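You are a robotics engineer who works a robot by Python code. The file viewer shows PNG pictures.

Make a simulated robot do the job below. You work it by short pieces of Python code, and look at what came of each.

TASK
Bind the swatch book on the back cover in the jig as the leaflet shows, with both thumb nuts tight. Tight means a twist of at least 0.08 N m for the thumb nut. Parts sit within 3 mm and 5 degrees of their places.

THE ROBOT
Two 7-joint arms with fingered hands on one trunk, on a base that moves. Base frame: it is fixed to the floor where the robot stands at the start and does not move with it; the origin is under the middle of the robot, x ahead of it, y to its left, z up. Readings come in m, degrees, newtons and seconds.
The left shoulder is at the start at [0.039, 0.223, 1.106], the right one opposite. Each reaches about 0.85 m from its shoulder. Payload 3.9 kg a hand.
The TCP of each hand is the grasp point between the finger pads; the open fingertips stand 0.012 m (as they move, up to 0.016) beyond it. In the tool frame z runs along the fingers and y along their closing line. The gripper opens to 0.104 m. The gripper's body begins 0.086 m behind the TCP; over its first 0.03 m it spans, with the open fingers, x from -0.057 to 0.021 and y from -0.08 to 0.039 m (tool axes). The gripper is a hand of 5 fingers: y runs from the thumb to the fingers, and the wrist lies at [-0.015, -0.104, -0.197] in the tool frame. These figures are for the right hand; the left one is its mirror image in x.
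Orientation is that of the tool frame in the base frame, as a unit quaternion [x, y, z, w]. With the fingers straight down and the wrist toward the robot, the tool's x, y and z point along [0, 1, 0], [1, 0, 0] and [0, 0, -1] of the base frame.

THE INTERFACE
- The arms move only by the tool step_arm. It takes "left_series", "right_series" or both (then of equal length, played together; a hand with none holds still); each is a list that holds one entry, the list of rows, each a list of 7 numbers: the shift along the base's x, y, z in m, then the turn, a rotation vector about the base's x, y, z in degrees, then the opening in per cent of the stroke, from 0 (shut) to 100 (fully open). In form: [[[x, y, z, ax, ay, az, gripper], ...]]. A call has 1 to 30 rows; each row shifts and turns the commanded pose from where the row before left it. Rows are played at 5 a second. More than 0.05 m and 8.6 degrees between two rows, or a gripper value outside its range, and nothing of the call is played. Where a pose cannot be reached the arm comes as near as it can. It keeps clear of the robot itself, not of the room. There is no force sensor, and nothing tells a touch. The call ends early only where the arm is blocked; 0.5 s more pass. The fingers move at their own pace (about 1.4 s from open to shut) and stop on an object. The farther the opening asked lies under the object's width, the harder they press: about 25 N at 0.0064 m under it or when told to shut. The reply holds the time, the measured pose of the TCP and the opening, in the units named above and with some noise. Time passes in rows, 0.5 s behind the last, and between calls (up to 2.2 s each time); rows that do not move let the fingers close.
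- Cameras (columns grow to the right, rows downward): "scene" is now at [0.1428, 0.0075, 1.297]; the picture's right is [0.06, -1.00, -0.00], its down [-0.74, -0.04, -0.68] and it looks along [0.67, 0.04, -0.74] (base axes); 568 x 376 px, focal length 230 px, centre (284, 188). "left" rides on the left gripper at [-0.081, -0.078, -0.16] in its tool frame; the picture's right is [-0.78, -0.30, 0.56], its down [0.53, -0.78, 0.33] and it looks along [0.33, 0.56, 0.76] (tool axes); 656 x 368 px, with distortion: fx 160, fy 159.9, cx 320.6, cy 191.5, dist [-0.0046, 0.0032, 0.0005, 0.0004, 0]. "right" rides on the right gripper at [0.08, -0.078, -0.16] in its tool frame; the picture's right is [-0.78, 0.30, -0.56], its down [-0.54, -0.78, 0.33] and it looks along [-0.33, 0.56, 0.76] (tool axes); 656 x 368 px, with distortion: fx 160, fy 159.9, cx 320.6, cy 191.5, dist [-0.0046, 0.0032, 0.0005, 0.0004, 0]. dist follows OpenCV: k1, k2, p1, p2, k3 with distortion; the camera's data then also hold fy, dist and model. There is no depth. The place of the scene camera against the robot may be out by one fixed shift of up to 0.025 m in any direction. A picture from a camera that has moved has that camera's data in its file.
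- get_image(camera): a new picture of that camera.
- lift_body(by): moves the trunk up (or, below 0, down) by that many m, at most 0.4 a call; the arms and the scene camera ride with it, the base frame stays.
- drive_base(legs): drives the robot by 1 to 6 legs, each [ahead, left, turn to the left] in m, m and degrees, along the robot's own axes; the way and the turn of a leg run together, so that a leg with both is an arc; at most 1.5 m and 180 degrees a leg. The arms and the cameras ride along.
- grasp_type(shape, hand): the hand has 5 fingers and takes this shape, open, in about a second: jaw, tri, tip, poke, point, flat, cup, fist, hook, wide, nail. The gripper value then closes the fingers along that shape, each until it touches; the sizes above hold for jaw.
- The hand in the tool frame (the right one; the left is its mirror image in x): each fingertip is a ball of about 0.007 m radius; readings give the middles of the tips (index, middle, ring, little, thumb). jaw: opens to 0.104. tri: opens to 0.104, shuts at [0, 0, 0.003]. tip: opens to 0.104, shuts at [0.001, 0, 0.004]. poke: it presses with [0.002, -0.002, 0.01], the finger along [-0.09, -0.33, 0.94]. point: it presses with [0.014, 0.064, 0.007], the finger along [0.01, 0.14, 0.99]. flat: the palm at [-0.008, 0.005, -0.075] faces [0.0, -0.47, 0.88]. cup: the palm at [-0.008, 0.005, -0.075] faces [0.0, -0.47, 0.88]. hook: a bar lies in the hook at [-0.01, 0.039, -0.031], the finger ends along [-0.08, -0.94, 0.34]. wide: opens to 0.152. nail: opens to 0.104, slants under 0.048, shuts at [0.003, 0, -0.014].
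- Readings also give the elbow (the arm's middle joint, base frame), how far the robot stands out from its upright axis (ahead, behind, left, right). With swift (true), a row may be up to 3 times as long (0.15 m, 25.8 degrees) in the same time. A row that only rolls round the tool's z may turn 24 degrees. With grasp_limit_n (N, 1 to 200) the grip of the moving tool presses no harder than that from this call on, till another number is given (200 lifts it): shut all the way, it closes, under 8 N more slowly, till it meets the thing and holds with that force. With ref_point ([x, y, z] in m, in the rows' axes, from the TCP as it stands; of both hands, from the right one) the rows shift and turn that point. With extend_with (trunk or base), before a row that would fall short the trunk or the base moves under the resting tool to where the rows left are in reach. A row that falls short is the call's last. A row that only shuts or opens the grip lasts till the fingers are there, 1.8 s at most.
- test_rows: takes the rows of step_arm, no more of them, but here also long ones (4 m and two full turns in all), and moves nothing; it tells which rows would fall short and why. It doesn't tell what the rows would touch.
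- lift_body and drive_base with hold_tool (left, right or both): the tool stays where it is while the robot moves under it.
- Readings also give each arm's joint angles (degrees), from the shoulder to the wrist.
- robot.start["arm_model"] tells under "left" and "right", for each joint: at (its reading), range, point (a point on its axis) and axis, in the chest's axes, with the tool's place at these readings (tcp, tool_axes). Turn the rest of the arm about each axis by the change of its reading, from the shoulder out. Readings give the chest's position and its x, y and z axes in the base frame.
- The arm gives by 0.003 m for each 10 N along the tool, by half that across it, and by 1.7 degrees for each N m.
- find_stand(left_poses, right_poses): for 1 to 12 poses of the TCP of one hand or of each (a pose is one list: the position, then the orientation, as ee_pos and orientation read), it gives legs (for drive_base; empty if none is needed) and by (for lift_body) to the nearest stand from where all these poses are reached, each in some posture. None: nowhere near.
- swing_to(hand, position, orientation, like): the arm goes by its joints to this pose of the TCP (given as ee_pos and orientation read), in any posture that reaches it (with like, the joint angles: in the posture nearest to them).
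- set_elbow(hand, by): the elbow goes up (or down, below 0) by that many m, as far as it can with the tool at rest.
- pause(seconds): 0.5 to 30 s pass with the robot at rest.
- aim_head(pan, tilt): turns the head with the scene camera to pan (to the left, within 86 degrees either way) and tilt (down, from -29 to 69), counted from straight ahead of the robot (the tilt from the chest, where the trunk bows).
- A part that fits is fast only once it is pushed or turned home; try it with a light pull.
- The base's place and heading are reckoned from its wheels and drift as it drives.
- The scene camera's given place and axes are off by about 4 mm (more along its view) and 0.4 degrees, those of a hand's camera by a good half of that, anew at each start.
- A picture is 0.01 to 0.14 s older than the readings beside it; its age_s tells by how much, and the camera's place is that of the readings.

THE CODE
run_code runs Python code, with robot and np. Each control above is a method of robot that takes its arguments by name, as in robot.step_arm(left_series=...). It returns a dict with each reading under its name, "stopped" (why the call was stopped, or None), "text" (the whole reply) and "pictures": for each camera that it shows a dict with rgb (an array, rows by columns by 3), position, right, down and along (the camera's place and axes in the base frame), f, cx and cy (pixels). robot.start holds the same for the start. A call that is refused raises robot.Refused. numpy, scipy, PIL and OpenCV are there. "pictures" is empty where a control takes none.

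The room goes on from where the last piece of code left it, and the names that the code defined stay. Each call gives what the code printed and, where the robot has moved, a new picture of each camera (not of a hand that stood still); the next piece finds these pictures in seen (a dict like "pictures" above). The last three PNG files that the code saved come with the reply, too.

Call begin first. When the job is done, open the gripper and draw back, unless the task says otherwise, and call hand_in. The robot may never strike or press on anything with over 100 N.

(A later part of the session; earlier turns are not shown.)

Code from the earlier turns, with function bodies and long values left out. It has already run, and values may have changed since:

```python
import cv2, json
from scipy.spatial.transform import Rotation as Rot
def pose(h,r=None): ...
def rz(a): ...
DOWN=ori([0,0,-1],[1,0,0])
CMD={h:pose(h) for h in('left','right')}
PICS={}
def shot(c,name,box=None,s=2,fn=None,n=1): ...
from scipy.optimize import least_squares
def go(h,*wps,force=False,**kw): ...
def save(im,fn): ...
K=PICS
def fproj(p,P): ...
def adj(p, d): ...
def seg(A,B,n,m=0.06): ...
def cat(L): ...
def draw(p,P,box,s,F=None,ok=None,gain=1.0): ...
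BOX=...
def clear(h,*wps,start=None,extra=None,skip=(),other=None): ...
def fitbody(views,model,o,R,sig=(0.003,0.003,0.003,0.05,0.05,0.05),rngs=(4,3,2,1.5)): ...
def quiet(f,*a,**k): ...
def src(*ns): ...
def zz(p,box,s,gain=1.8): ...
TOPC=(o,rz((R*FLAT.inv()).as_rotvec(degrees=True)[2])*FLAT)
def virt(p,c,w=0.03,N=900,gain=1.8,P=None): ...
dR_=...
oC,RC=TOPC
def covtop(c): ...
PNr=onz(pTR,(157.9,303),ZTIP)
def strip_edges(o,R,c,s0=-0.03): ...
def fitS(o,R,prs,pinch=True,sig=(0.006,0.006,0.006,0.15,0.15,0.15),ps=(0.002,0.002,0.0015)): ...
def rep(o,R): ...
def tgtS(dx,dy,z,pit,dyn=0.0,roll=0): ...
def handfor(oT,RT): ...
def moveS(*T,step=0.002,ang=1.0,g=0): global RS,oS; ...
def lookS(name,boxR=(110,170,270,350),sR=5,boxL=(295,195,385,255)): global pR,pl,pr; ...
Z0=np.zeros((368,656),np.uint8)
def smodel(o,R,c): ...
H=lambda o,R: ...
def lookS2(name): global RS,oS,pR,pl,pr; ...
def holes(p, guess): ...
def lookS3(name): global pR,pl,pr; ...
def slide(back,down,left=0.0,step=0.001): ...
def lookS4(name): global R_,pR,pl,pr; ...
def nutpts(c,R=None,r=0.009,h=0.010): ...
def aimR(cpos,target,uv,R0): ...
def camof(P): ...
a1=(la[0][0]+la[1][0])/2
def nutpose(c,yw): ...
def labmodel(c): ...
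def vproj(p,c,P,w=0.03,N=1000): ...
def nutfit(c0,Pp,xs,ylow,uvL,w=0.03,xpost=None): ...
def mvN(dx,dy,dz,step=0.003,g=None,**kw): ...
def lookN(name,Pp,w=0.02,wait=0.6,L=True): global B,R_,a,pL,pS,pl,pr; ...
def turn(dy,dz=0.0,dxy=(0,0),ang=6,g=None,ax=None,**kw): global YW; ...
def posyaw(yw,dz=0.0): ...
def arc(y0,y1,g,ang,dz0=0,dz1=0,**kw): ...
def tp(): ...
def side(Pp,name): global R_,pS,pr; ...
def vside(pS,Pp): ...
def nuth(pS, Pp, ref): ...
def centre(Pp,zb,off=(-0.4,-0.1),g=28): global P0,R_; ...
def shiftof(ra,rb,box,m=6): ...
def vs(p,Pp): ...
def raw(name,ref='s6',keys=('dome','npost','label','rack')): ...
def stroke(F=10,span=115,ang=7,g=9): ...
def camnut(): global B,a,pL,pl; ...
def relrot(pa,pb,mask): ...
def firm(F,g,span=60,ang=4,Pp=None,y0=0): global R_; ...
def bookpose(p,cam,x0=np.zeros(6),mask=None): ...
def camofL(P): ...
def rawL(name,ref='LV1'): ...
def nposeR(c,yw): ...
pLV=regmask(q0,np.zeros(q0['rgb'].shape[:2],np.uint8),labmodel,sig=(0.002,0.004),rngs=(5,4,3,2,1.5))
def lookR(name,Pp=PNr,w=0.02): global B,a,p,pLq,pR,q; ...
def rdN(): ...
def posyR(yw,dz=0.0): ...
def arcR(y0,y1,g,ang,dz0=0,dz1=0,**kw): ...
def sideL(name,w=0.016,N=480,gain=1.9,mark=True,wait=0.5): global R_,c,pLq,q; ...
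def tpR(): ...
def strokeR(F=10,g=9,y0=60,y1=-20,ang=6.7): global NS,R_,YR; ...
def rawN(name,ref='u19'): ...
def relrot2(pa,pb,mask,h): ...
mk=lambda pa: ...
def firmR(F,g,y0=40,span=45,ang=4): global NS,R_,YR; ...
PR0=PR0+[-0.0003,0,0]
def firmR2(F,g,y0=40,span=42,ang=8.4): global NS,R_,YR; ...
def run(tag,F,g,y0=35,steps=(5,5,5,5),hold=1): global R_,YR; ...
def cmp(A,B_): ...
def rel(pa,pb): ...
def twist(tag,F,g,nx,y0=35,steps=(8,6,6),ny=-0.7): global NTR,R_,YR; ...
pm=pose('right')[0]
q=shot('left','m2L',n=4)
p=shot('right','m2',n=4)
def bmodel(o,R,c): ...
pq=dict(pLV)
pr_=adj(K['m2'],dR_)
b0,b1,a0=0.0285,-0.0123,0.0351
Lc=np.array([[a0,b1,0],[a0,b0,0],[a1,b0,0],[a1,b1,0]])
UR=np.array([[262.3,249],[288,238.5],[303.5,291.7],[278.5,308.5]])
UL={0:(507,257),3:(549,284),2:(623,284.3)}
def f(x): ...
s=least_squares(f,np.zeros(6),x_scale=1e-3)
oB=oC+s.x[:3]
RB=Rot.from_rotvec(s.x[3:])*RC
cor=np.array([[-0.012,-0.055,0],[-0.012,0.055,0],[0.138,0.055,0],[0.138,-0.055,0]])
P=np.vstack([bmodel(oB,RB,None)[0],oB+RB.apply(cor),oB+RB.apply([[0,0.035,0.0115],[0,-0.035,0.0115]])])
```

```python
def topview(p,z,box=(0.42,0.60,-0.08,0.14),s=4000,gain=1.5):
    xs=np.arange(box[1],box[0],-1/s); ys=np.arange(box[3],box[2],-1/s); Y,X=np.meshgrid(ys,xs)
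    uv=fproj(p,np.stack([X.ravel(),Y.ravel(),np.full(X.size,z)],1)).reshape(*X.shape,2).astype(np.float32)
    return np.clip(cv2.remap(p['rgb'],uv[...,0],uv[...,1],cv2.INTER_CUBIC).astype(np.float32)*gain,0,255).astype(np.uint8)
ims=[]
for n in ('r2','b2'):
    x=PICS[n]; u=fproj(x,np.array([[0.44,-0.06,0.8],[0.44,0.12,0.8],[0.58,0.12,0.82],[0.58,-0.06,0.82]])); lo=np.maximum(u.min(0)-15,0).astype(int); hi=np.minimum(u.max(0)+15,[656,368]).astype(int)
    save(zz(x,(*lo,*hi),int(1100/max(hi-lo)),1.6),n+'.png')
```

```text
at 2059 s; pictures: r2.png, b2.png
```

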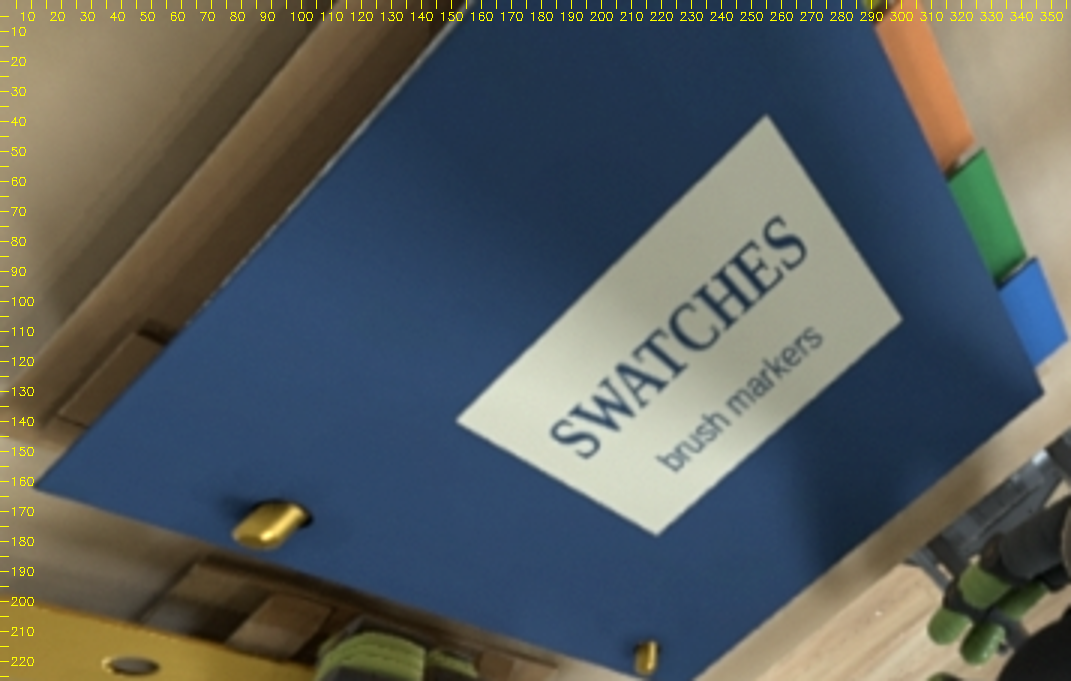

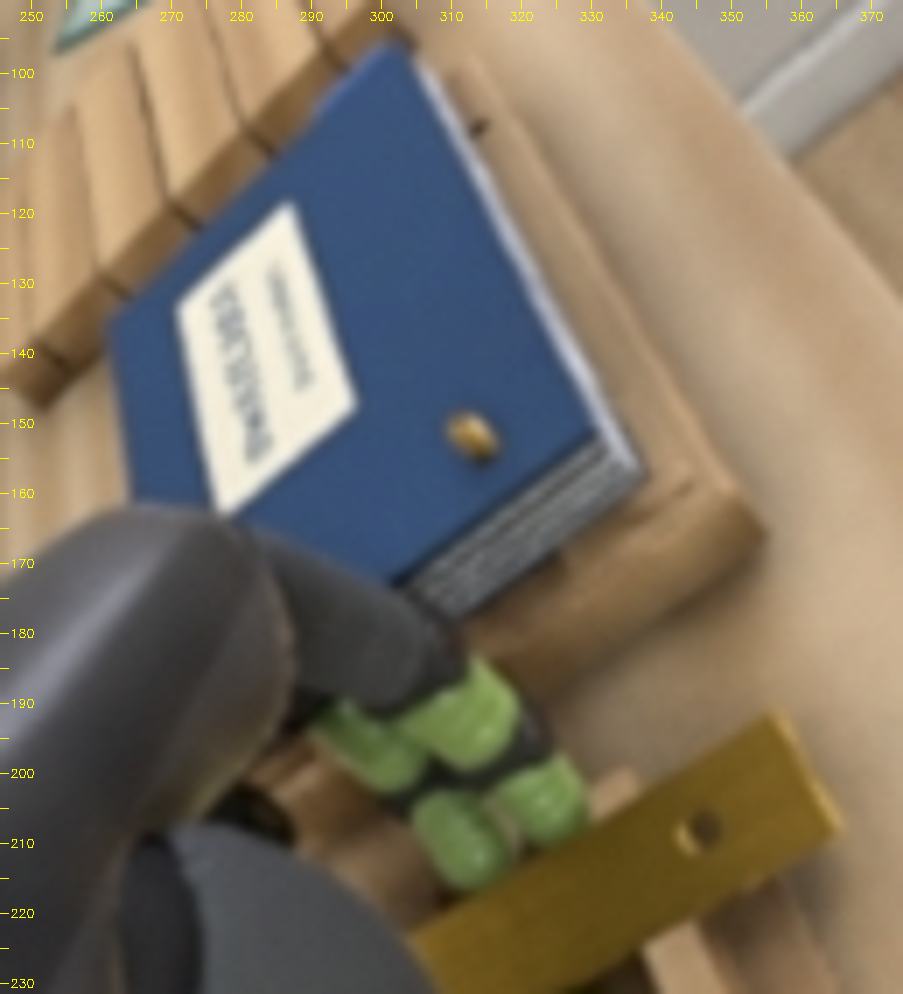

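```python
ims=[topview(PICS[n],0.820,s=3000) for n in ('l1','l2','l3')]
ims.append(topview(pr_,0.820,s=3000))
save(np.vstack([np.hstack(ims[:2]),np.hstack(ims[2:])]),'a.png')
cand=[]
for n,x in PICS.items():
    if 'position' not in x or x['rgb'].shape[1]!=656: continue
    u=fproj(x,np.array([[0.51,0.03,0.82]]))[0]; d=np.linalg.norm(x['position']-[0.51,0.03,0.82])
    if 30<u[0]<626 and 30<u[1]<340 and (np.array([0.51,0.03,0.82])-x['position'])@x['along']>0: cand.append((n,round(d,2)))
print(cand[:70])
```

```text
[('r1', np.float64(0.15)), ('l1', np.float64(0.4)), ('l2', np.float64(0.33)), ('l3', np.float64(0.39)), ('r2', np.float64(0.15)), ('r3', np.float64(0.15)), ('r4', np.float64(0.15)), ('r5', np.float64(0.15)), ('b1', np.float64(0.29)), ('b2', np.float64(0.28)), ('b3', np.float64(0.28)), ('n5', np.float64(0.22)), ('n6', np.float64(0.21)), ('n7', np.float64(0.2)), ('t1', np.float64(0.29)), ('n8', np.float64(0.2)), ('n9', np.float64(0.21)), ('k0', np.float64(0.28)), ('k1', np.float64(0.28)), ('k2', np.float64(0.28)), ('k3', np.float64(0.29)), ('m0', np.float64(0.27)), ('m1', np.float64(0.27)), ('m2', np.float64(0.28)), ('m6', np.float64(0.22)), ('m7', np.float64(0.23)), ('q0', np.float64(0.25)), ('q1', np.float64(0.29)), ('q2', np.float64(0.25)), ('q3', np.float64(0.2)), ('e0', np.float64(0.24)), ('k4', np.float64(0.3)), ('k0c', np.float64(0.52)), ('k1c', np.float64(0.43)), ('k2c', np.float64(0.45)), ('g0', np.float64(0.34)), ('g1', np.float64(0.34)), ('g2', np.float64(0.34)), ('g3', np.float64(0.34)), ('h0', np.float64(0.37)), ('h1', np.float64(0.37)), ('h2', np.float64(0.21)), ('h2R', np.float64(0.29)), ('h3', np.float64(0.34)), ('h4', np.float64(0.21)), ('h5', np.float64(0.4)), ('h6', np.float64(0.4)), ('h7', np.float64(0.4)), ('h8', np.float64(0.4)), ('h9', np.float64(0.21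)), ('h10', np.float64(0.21)), ('h10r', np.float64(0.21)), ('h11', np.float64(0.21)), ('h11r', np.float64(0.21)), ('h12', np.float64(0.21)), ('h12r', np.float64(0.21)), ('h13', np.float64(0.21)), ('h13r', np.float64(0.21)), ('h14', np.float64(0.21)), ('h14r', np.float64(0.21)), ('h15', np.float64(0.21)), ('h16', np.float64(0.21)), ('s1', np.float64(0.18)), ('s2', np.float64(0.18)), ('s3', np.float64(0.18)), ('cf', np.float64(0.3)), ('s4', np.float64(0.18)), ('s5', np.float64(0.18)), ('s6', np.float64(0.18)), ('s7', np.float64(0.18))]
at 2059 s; pictures: a.png
```

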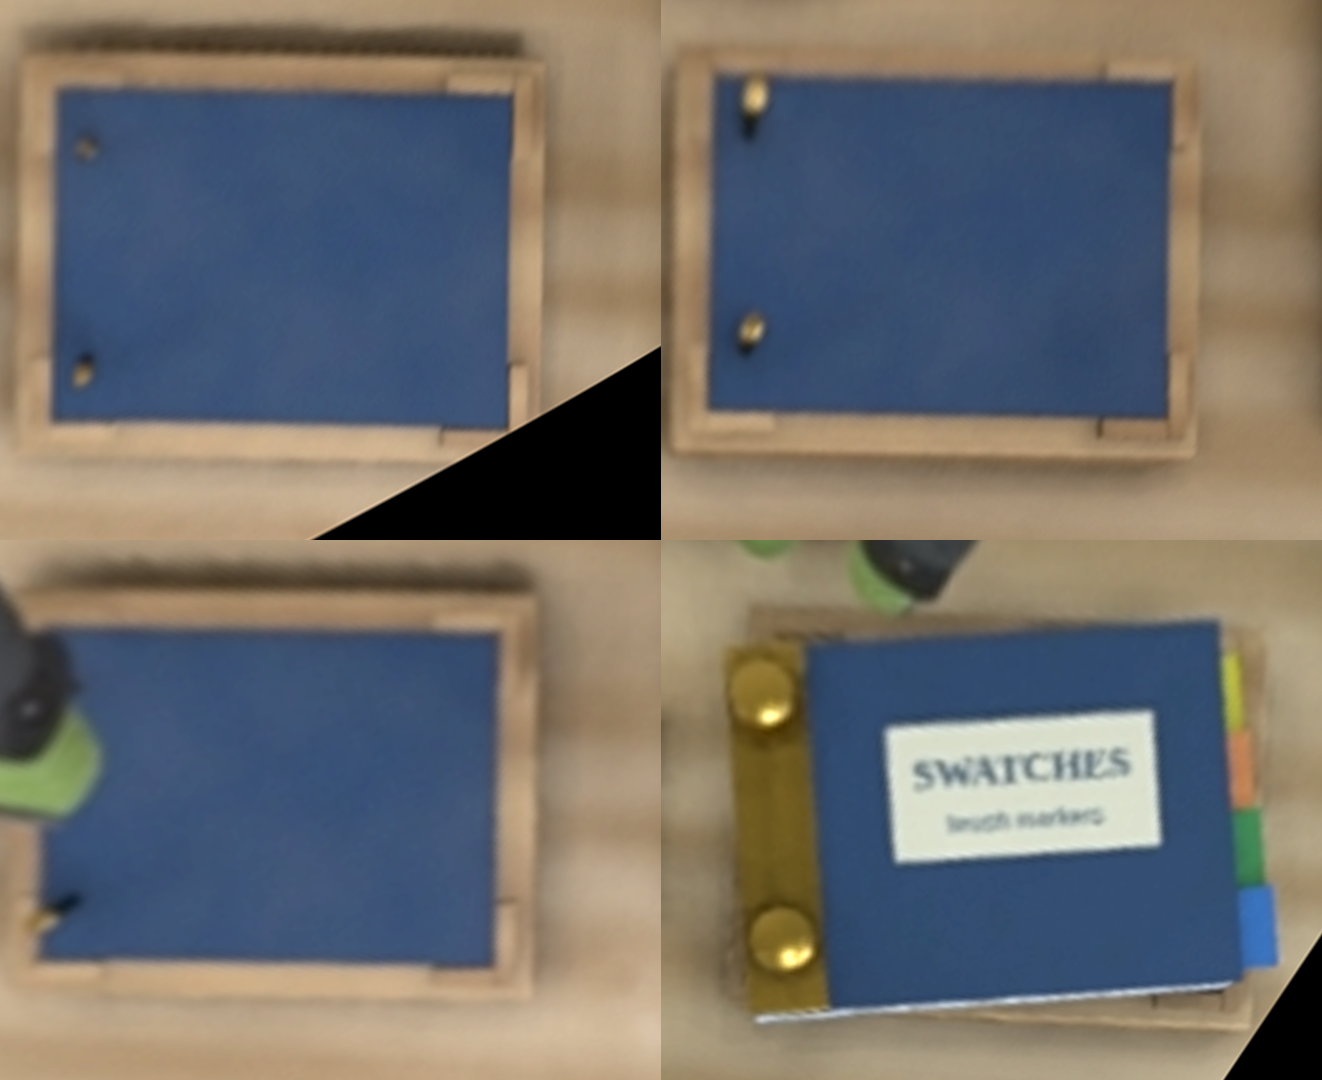

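```python
print(np.round(shiftof(K['LV3']['rgb'],K['m2L']['rgb'],(440,165,470,195)),2),np.round(shiftof(K['LV3']['rgb'],K['m2L']['rgb'],(418,200,432,222)),2))
def bfit(name,o=None,R=None,mask=None,rngs=(4,3,2,1.5)):
    pq=dict(pLV); pq['rgb']=K[name]['rgb']
    o,R=quiet(fitbody,[(pq,Z0 if mask is None else mask)],bmodel,oB if o is None else o,RB if R is None else R,sig=(0.003,0.003,0.002,0.02,0.02,0.04),rngs=rngs)
    print(name,'corner shifts',((o+R.apply(cor)-(oC+RC.apply(cor)))*1000).round(1).tolist(),'turn',(R*RC.inv()).as_rotvec(degrees=True).round(2)); return o,R
oB,RB=bfit('m2L'); 
PN2=oB+RB.apply([0,-0.035,0.0096]); print(PN2,PNr, oC+RC.apply([0,-0.035,0.0096]))
NTR=np.array([-0.0006,-0.0007,0.006]); PRhome=PR0.copy(); print(PRhome)
PR0=PRhome+(PN2-PNr)+[0,0,0.018]
W=[(posyR(10)[0]+[0,0,0.02],posyR(10)[1],28,0.02),(*posyR(10),28,0.008)]
clear('right',*W,other=pose('left'))
go('right',*W,ang=7); YR=10
R_=robot.pause(seconds=0.6); q=shot('left','m3L',n=3); p=shot('right','m3',n=3); c=rdN(); print(((c-PN2)*1000).round(1))
pLq=dict(pLV); pLq['rgb']=q['rgb']; save(virt(pLq,PN2+[0,0,0.008],0.04,1000,1.7,P=np.vstack([nutpts(c),nutpts(PN2-[0,0,0.0017])])),'a.png')
save(draw(adj(p,dR_),np.vstack([nutpts(PN2-[0,0,0.0017])]),(285,195,345,250),14,gain=1.7),'b.png')
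```

```text
[0.69 0.62] [0.51 0.73]
m2L corner shifts [[-17.7, 0.9, 3.7], [-17.9, 15.7, 6.3], [2.4, 15.9, 2.7], [2.5, 1.1, 0.1]] turn [ 1.38 -1.31  7.73]
[0.4589 0.0969 0.8548] [0.4754 0.093  0.8509] [0.4752 0.0936 0.8509]
[0.4755 0.0948 0.851 ]
clear {'posts': (0.017, 1, 0), 'stack': (0.023, 1, 0)}
right [0.4592 0.0956 0.8791] y [0.987 0.163 0.   ] z [ 0.002 -0.009 -1.   ] op 0.0248 tri [80.9, 3.5, -98.2, 93.2, -138.9, 79.1, -91.8]
   err mm [-0.4 -3.8  0.2] deg [-0.5 -0.1 -0.6]
[-0.3 -2.2 18.3]
at 2062 s; pictures: scene, right, a.png, b.png
```

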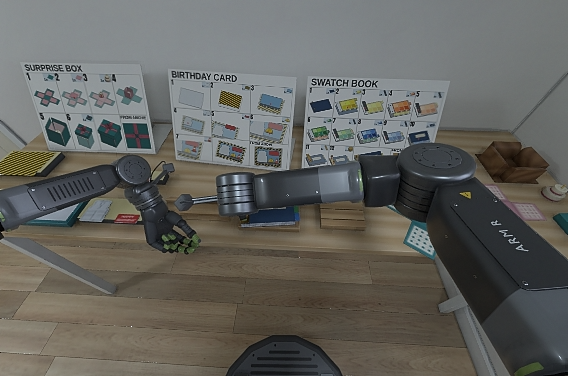

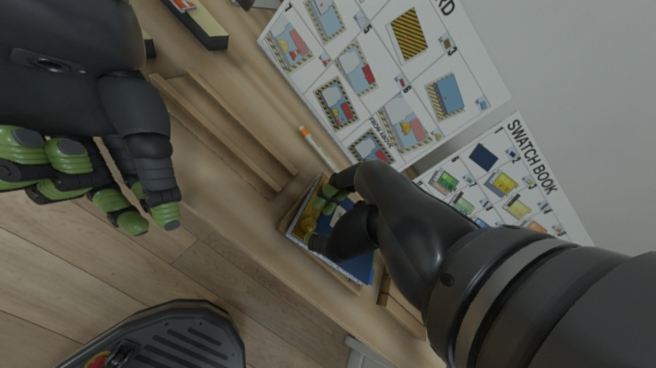

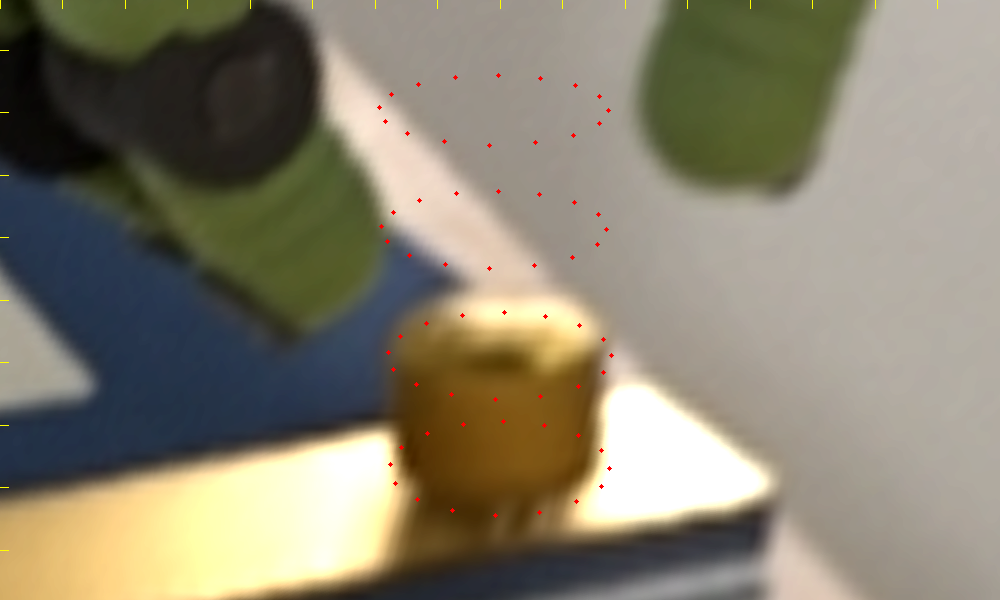

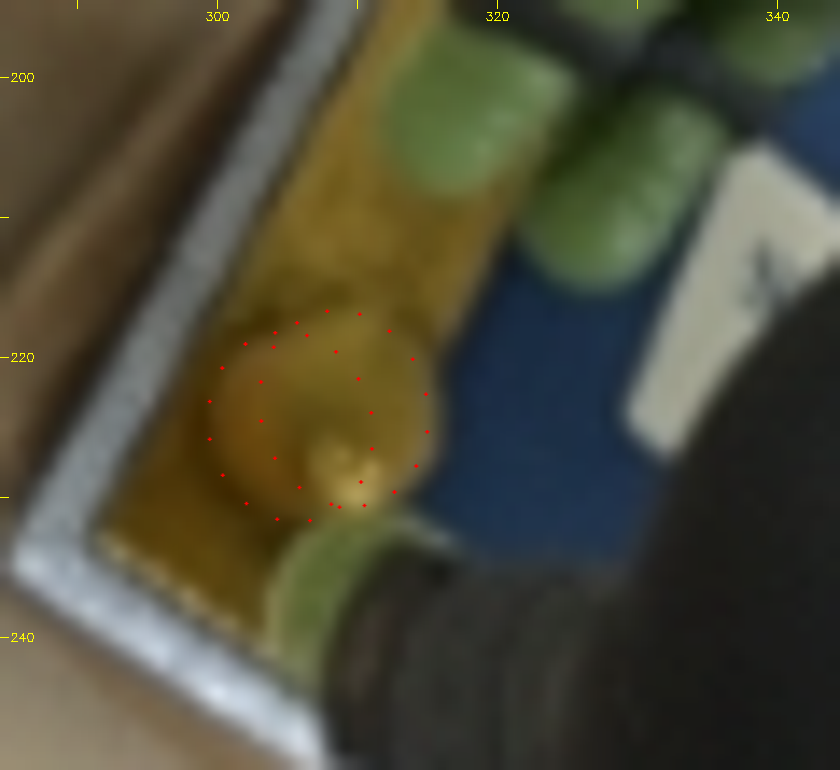

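```python
PR0=PR0+[0,0.0012,-0.018]
go('right',(*posyR(10),28,0.005),quiet=True); R_=robot.pause(seconds=0.5); print(((rdN()-PN2)*1000).round(1))
go('right',(None,None,10),grasp_limit_n=4,quiet=True); print(tpR())
q=shot('left','m4L',n=2); PRa=PR0.copy()
tgt=np.array([0.0163,-0.0035,0])
def swing(f,dz=0,ex=(0,0)):
    global PR0,YR,R_
    PR0=PRa+tgt*f+[ex[0]/1000,ex[1]/1000,dz/1000]; YR=10-7.5*f; go('right',(*posyR(YR),None,0.002),quiet=True); R_=robot.pause(seconds=0.5)
    print(tpR(),'nut by reading - home',((rdN()-PNr)*1000).round(1))
swing(0.4); q=shot('left','m5L',n=2)
swing(0.8); q=shot('left','m6L',n=3)
save(np.vstack([zz(K[n],(410,175,656,300),4,1.6) for n in('m4L','m6L')]),'a.png')
p=shot('right','m6',n=3); save(zz(p,(250,160,410,340),5,1.7),'b.png')
```

```text
[ 1.6  0.4 -0.7]
[[8.3, 13.2, 3.4], [-8.1, 14.7, 3.0], [0.6, -14.4, 3.0]]
[[8.0, 13.8, 2.4], [-7.9, 14.3, 3.5], [1.5, -12.9, 2.5]] nut by reading - home [-9.1  2.3  3.8]
[[8.0, 13.8, 2.4], [-7.9, 14.3, 3.5], [1.5, -12.9, 2.5]] nut by reading - home [-4.3  1.7  3.1]
at 2068 s; pictures: scene, right, a.png, b.png
```

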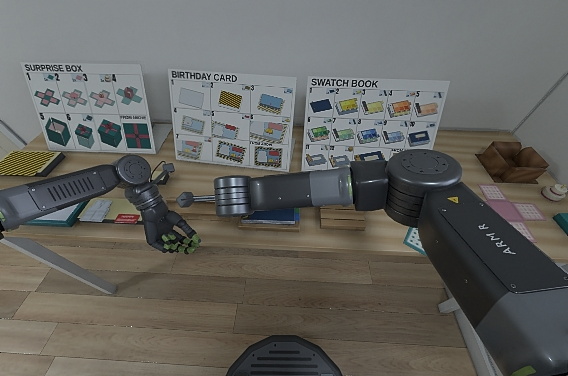

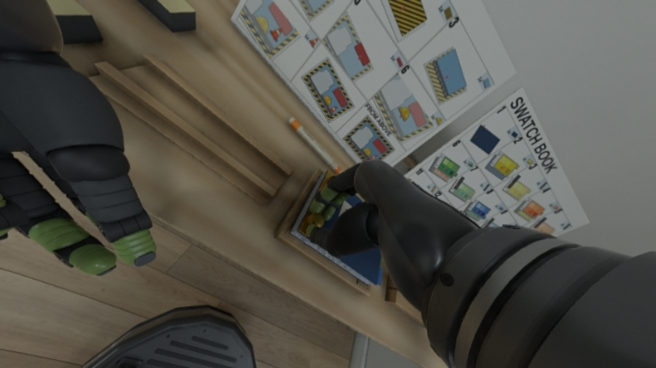

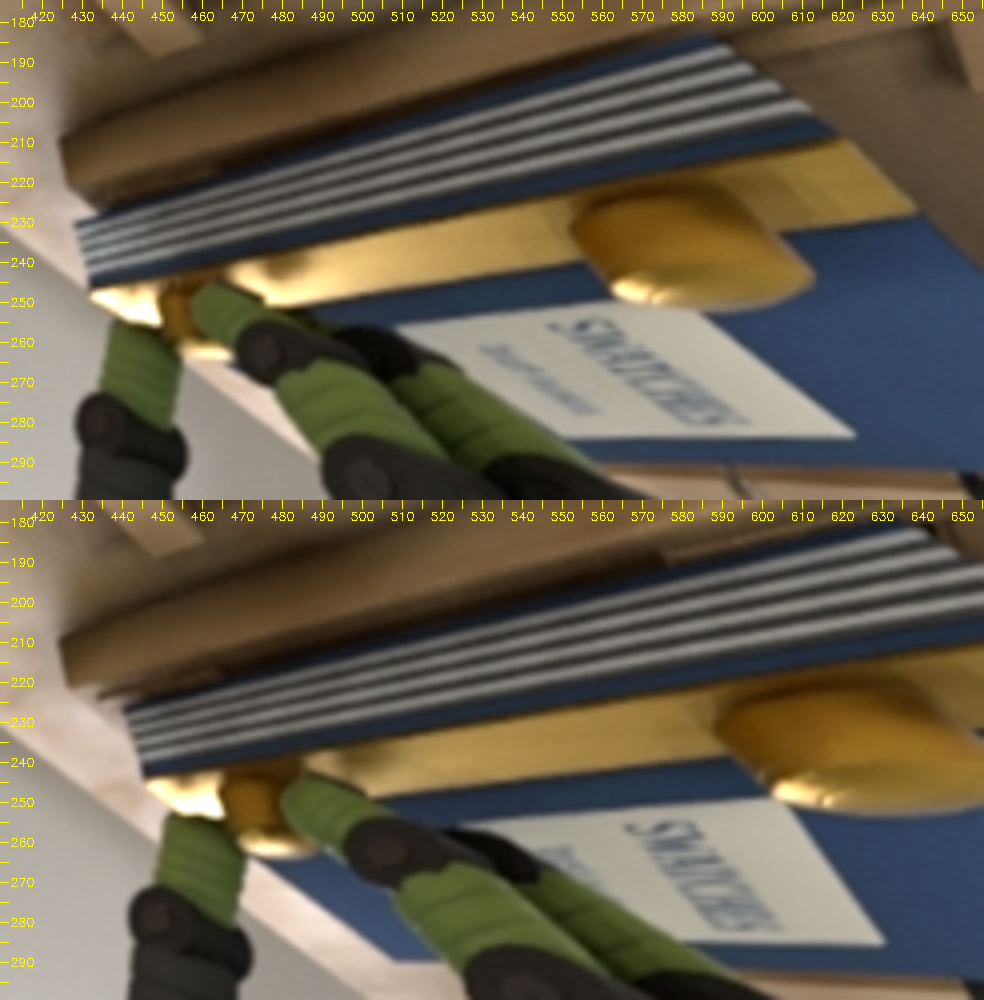

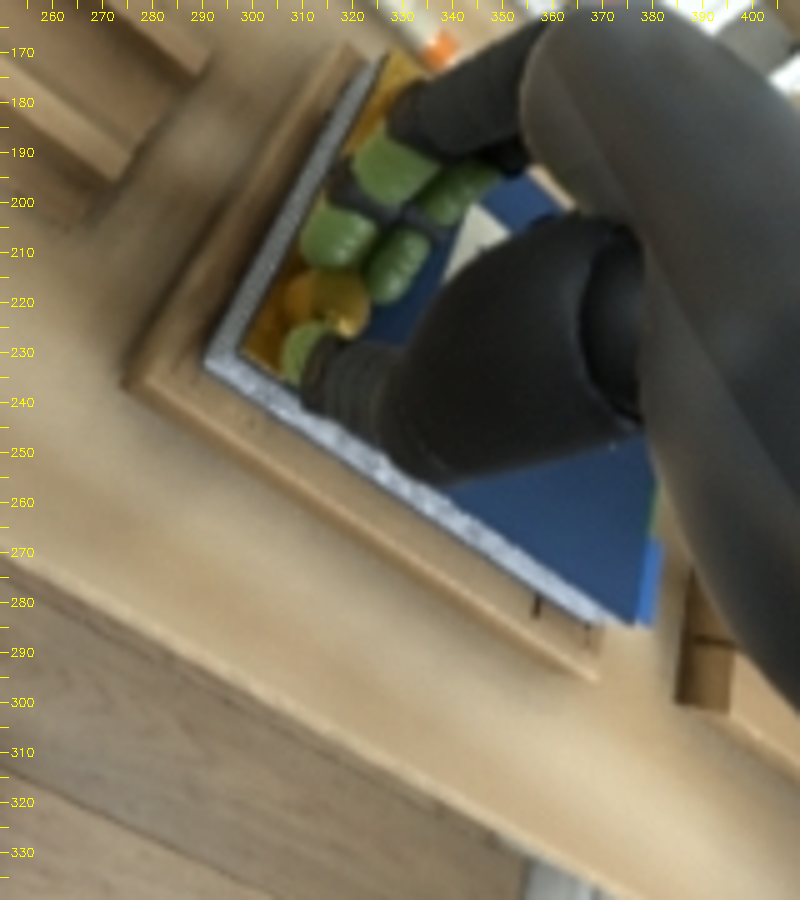

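```python
bH={'corner':(440,222,456,244),'farnut':(596,222,650,252),'label':(570,270,632,290),'rail':(440,165,470,195)}
def home(n,ref='u25'): print('   vs seated',{k:np.round(shiftof(K[ref]['rgb'],K[n]['rgb'],b),1).tolist() for k,b in bH.items()})
home('m6L')
swing(0.92,-0.7,(0,-0.8)); q=shot('left','m7L',n=3); home('m7L')
swing(1.0,-1.4,(0,-1.2)); q=shot('left','m8L',n=3); home('m8L')
save(np.vstack([zz(K[n],(410,175,656,280),4,1.6) for n in('m7L','m8L','u25')]),'a.png')
```

```text
vs seated {'corner': [-2.7, 3.2], 'farnut': [-5.5, 2.3], 'label': [2.2, -0.3], 'rail': [0.4, -0.1]}
[[7.6, 12.8, 3.3], [-7.9, 14.3, 3.5], [0.2, -14.1, 2.9]] nut by reading - home [-1.6  1.7  3.5]
   vs seated {'corner': [-0.8, 3.4], 'farnut': [0.3, 3.2], 'label': [3.6, 0.3], 'rail': [0.2, 0.2]}
[[7.6, 12.8, 3.3], [-8.2, 13.4, 3.5], [0.2, -14.1, 2.9]] nut by reading - home [ 0.3 -0.9  2.4]
   vs seated {'corner': [1.0, 3.1], 'farnut': [4.9, 3.5], 'label': [4.8, 0.7], 'rail': [0.4, 0.1]}
at 2070 s; pictures: scene, right, a.png
```

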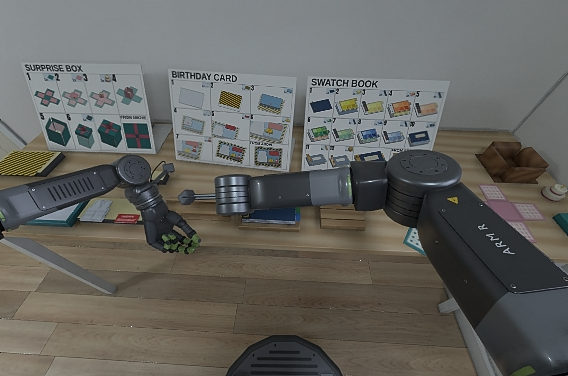

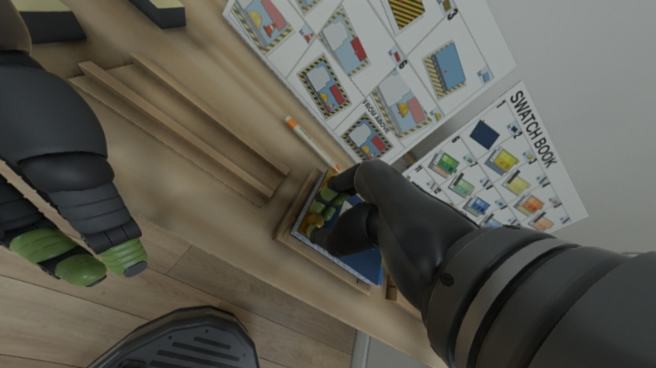

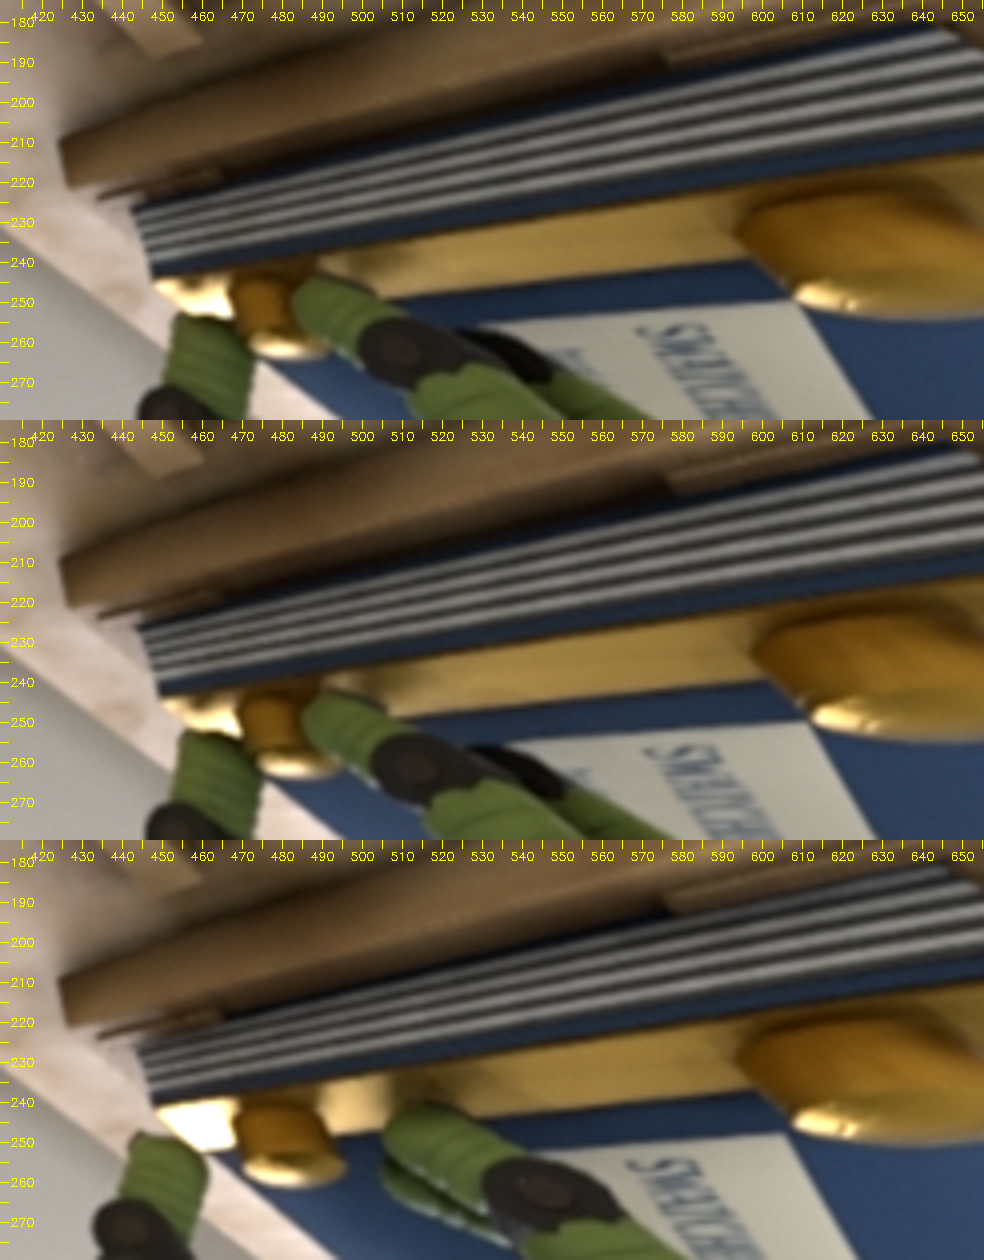

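```python
def greenmask(name):
    r=K[name]['rgb'].astype(int); g=((r[...,1]>r[...,0]+4)&(r[...,1]>r[...,2]+14))|((r.max(2)<48)&(r.max(2)-r.min(2)<10))
    g[:236]=False; return cv2.dilate(cv2.morphologyEx(g.astype(np.uint8),cv2.MORPH_CLOSE,np.ones((5,5),np.uint8)),np.ones((7,7),np.uint8))
def bmodel(o,R,c):
    Q=lambda a,b,n=0:o+R.apply([a,b,n]); b0,b1=0.0285,-0.0123; a0=0.0351
    return cat([seg(Q(a0,b0),Q(a0,b1),16,0.05),seg(Q(a1,b0),Q(a1,b1),16,0.05),seg(Q(a0,b0),Q(a1,b0),24,0.04),seg(Q(a0,b1),Q(a1,b1),24,0.04),seg(Q(0.016,-0.055),Q(0.135,-0.055),24),seg(Q(0.016,0.055),Q(0.135,0.055),24),seg(Q(0.138,-0.05),Q(0.138,0.05),20)])
def camL(name):
    # correct the small drift of the parked camera from the fixed jig and rails
    d=np.mean([shiftof(K['LV3']['rgb'],K[name]['rgb'],b) for b in((440,165,470,195),(418,200,432,222))],0)
    pq=dict(pLV); pq['rgb']=cv2.warpAffine(K[name]['rgb'],np.float32([[1,0,-d[0]],[0,1,-d[1]]]),(656,368),flags=cv2.INTER_CUBIC,borderMode=cv2.BORDER_REPLICATE); return pq
def bfit(name,o=None,R=None,rngs=(5,4,3,2,1.5)):
    pq=camL(name)
    o,R=quiet(fitbody,[(pq,greenmask(name))],bmodel,oC if o is None else o,RC if R is None else R,sig=(0.003,0.003,0.003,0.02,0.01,0.03),rngs=rngs)
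    print(name,'corner shifts',((o+R.apply(cor)-(oC+RC.apply(cor)))*1000).round(1).tolist(),'turn',(R*RC.inv()).as_rotvec(degrees=True).round(2)); return o,R
for n in('LV3','u16','u21','u25','m7L','m8L'): o,R=bfit(n)
save(np.vstack([draw(camL(n),bmodel(oC,RC,None)[0],(410,175,656,305),5,gain=1.6) for n in('u25','m8L')]),'a.png')
p=shot('right','m8',n=3); save(zz(p,(250,160,410,320),6,1.9),'b.png')
```

```text
LV3 corner shifts [[-0.1, 0.0, -0.4], [-0.1, 0.1, 0.1], [0.0, 0.1, 0.5], [-0.0, 0.0, -0.0]] turn [-0.19 -0.25  0.03]
u16 corner shifts [[-0.1, -0.6, -0.2], [-0.1, -0.4, 0.4], [0.1, -0.5, 0.3], [0.1, -0.6, -0.3]] turn [ 0.02 -0.33  0.09]
u21 corner shifts [[-0.2, -2.2, -0.3], [-0.2, -1.9, -0.5], [0.1, -2.0, -0.2], [0.1, -2.2, 0.0]] turn [-0.13  0.12  0.14]
u25 corner shifts [[-0.2, 0.0, -0.2], [-0.2, 0.1, 0.3], [-0.1, 0.1, 0.2], [-0.1, 0.0, -0.4]] turn [ 0.03 -0.28  0.06]
m7L corner shifts [[-0.5, 0.2, 2.9], [-0.4, 2.1, 3.0], [2.2, 2.0, -0.0], [2.1, 0.1, -0.1]] turn [ 1.14 -0.1   1.  ]
m8L corner shifts [[0.7, -0.8, 2.6], [0.7, 0.0, 2.7], [1.9, -0.0, 0.1], [1.9, -0.9, -0.1]] turn [ 1.02 -0.13  0.46]
at 2070 s; pictures: a.png, b.png
```

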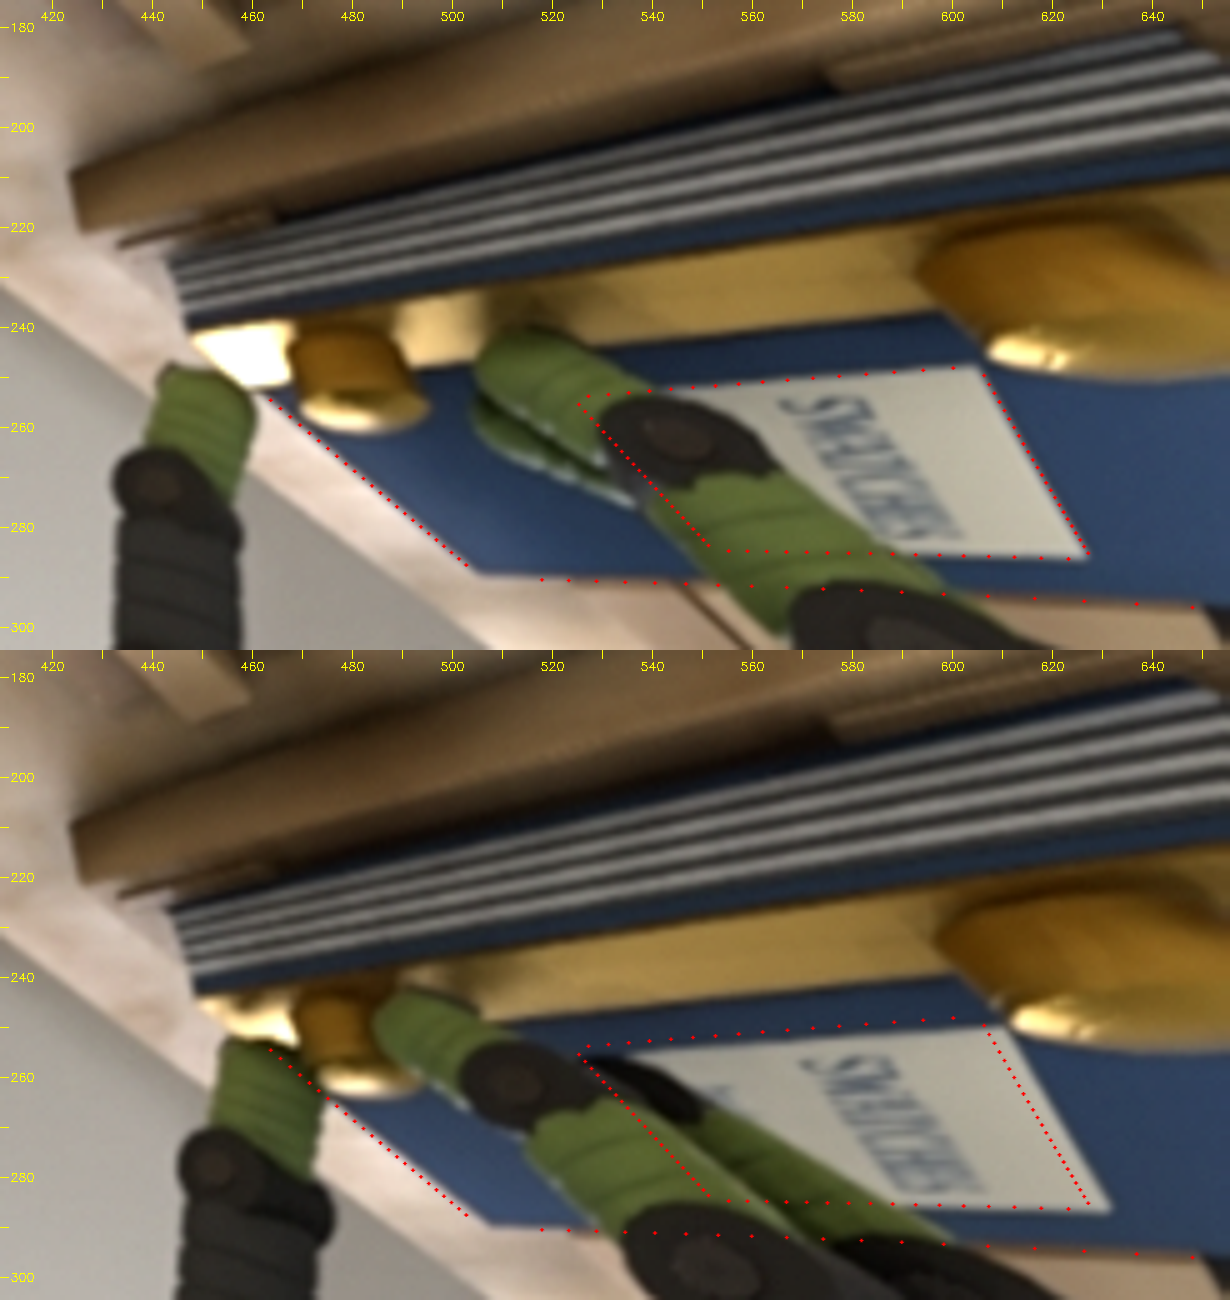

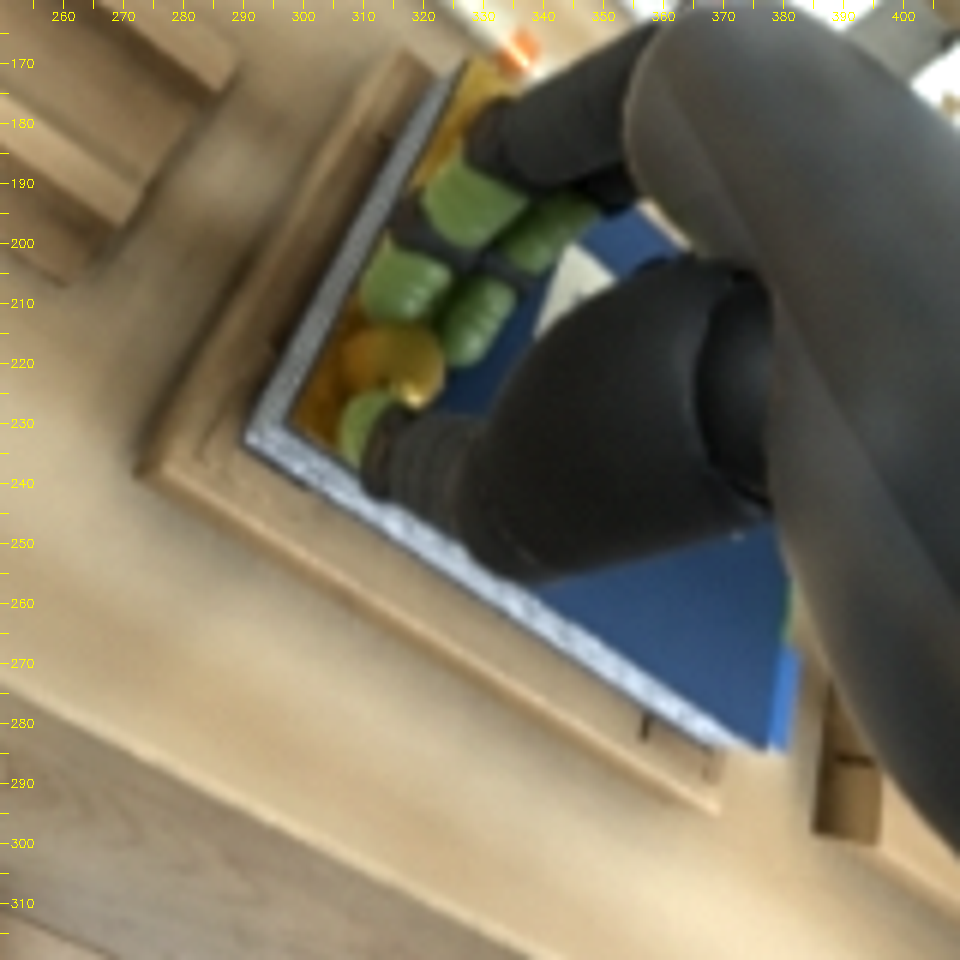

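```python
go('right',(None,None,26),quiet=True); R_=robot.pause(seconds=0.6)
q=shot('left','m9L',n=3); home('m9L'); o,R=bfit('m9L')
save(np.vstack([zz(camL(n),(410,175,656,280),5,1.8) for n in('m9L','u25')]),'a.png')
```

```text
vs seated {'corner': [nan, nan], 'farnut': [4.5, 3.7], 'label': [5.4, 0.7], 'rail': [0.1, 0.1]}
m9L corner shifts [[0.9, -3.1, 2.1], [0.9, -2.4, 1.0], [1.9, -2.4, -0.9], [1.9, -3.2, 0.3]] turn [0.75 0.56 0.39]
at 2072 s; pictures: scene, right, a.png
```

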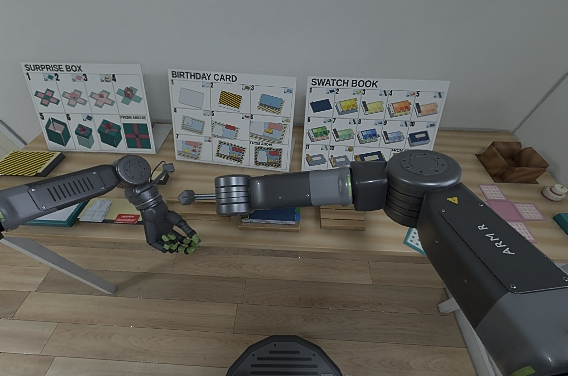

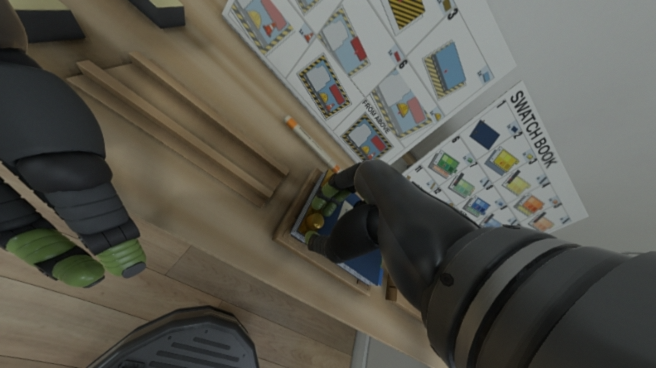

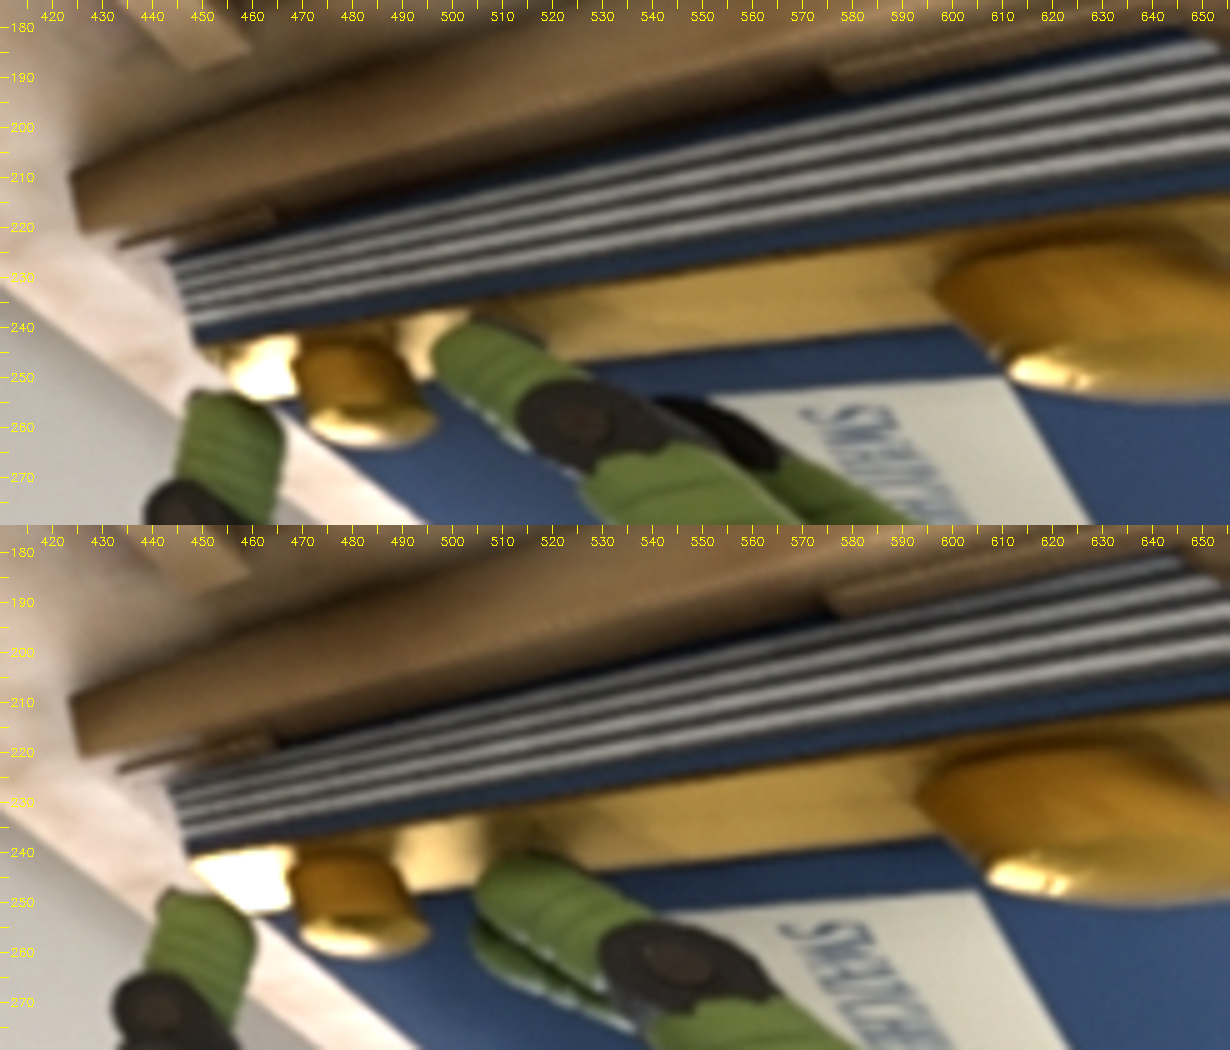

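```python
bH={'farnut':(596,222,650,252),'label':(590,270,632,290),'rail':(440,165,470,195),'spineN':(442,228,454,243)}
go('right',(None,None,10),grasp_limit_n=4,quiet=True); print(tpR())
ims=[]
for i,d in enumerate([(-0.7,0,-0.7),(-0.6,0,-0.7),(-0.5,0,-0.5)]):
    PR0=PR0+np.array(d)/1000; go('right',(*posyR(YR),None,0.002),quiet=True); R_=robot.pause(seconds=0.5); n='ma%d'%i; q=shot('left',n,n=3)
    print(tpR(),((rdN()-PNr)*1000).round(1)); home(n); ims.append(zz(camL(n),(410,175,656,280),4,1.8))
    if shiftof(K['u25']['rgb'],q['rgb'],bH['farnut'])[1]<1.2: break
save(np.vstack(ims),'a.png')
```

```text
[[8.4, 12.1, 4.3], [-8.1, 11.9, 3.3], [0.2, -14.5, 3.5]]
[[9.2, 12.8, 4.6], [-8.1, 11.9, 3.3], [0.1, -13.9, 3.0]] [-1.6 -1.7  0.9]
   vs seated {'farnut': [3.7, 3.6], 'label': [4.4, 0.6], 'rail': [-0.0, 0.1], 'spineN': [0.8, 2.9]}
[[9.2, 12.8, 4.6], [-8.4, 12.1, 2.9], [0.1, -13.9, 3.0]] [-1.1 -0.4 -0.6]
   vs seated {'farnut': [2.3, 3.8], 'label': [4.0, 0.8], 'rail': [0.1, 0.1], 'spineN': [0.5, 3.0]}
[[9.2, 12.8, 4.6], [-8.9, 11.6, 2.3], [0.1, -13.9, 3.0]] [-1.6 -1.5  0.3]
   vs seated {'farnut': [2.2, 3.6], 'label': [4.2, 1.0], 'rail': [0.1, -0.0], 'spineN': [0.3, 2.9]}
at 2077 s; pictures: scene, right, a.png
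```

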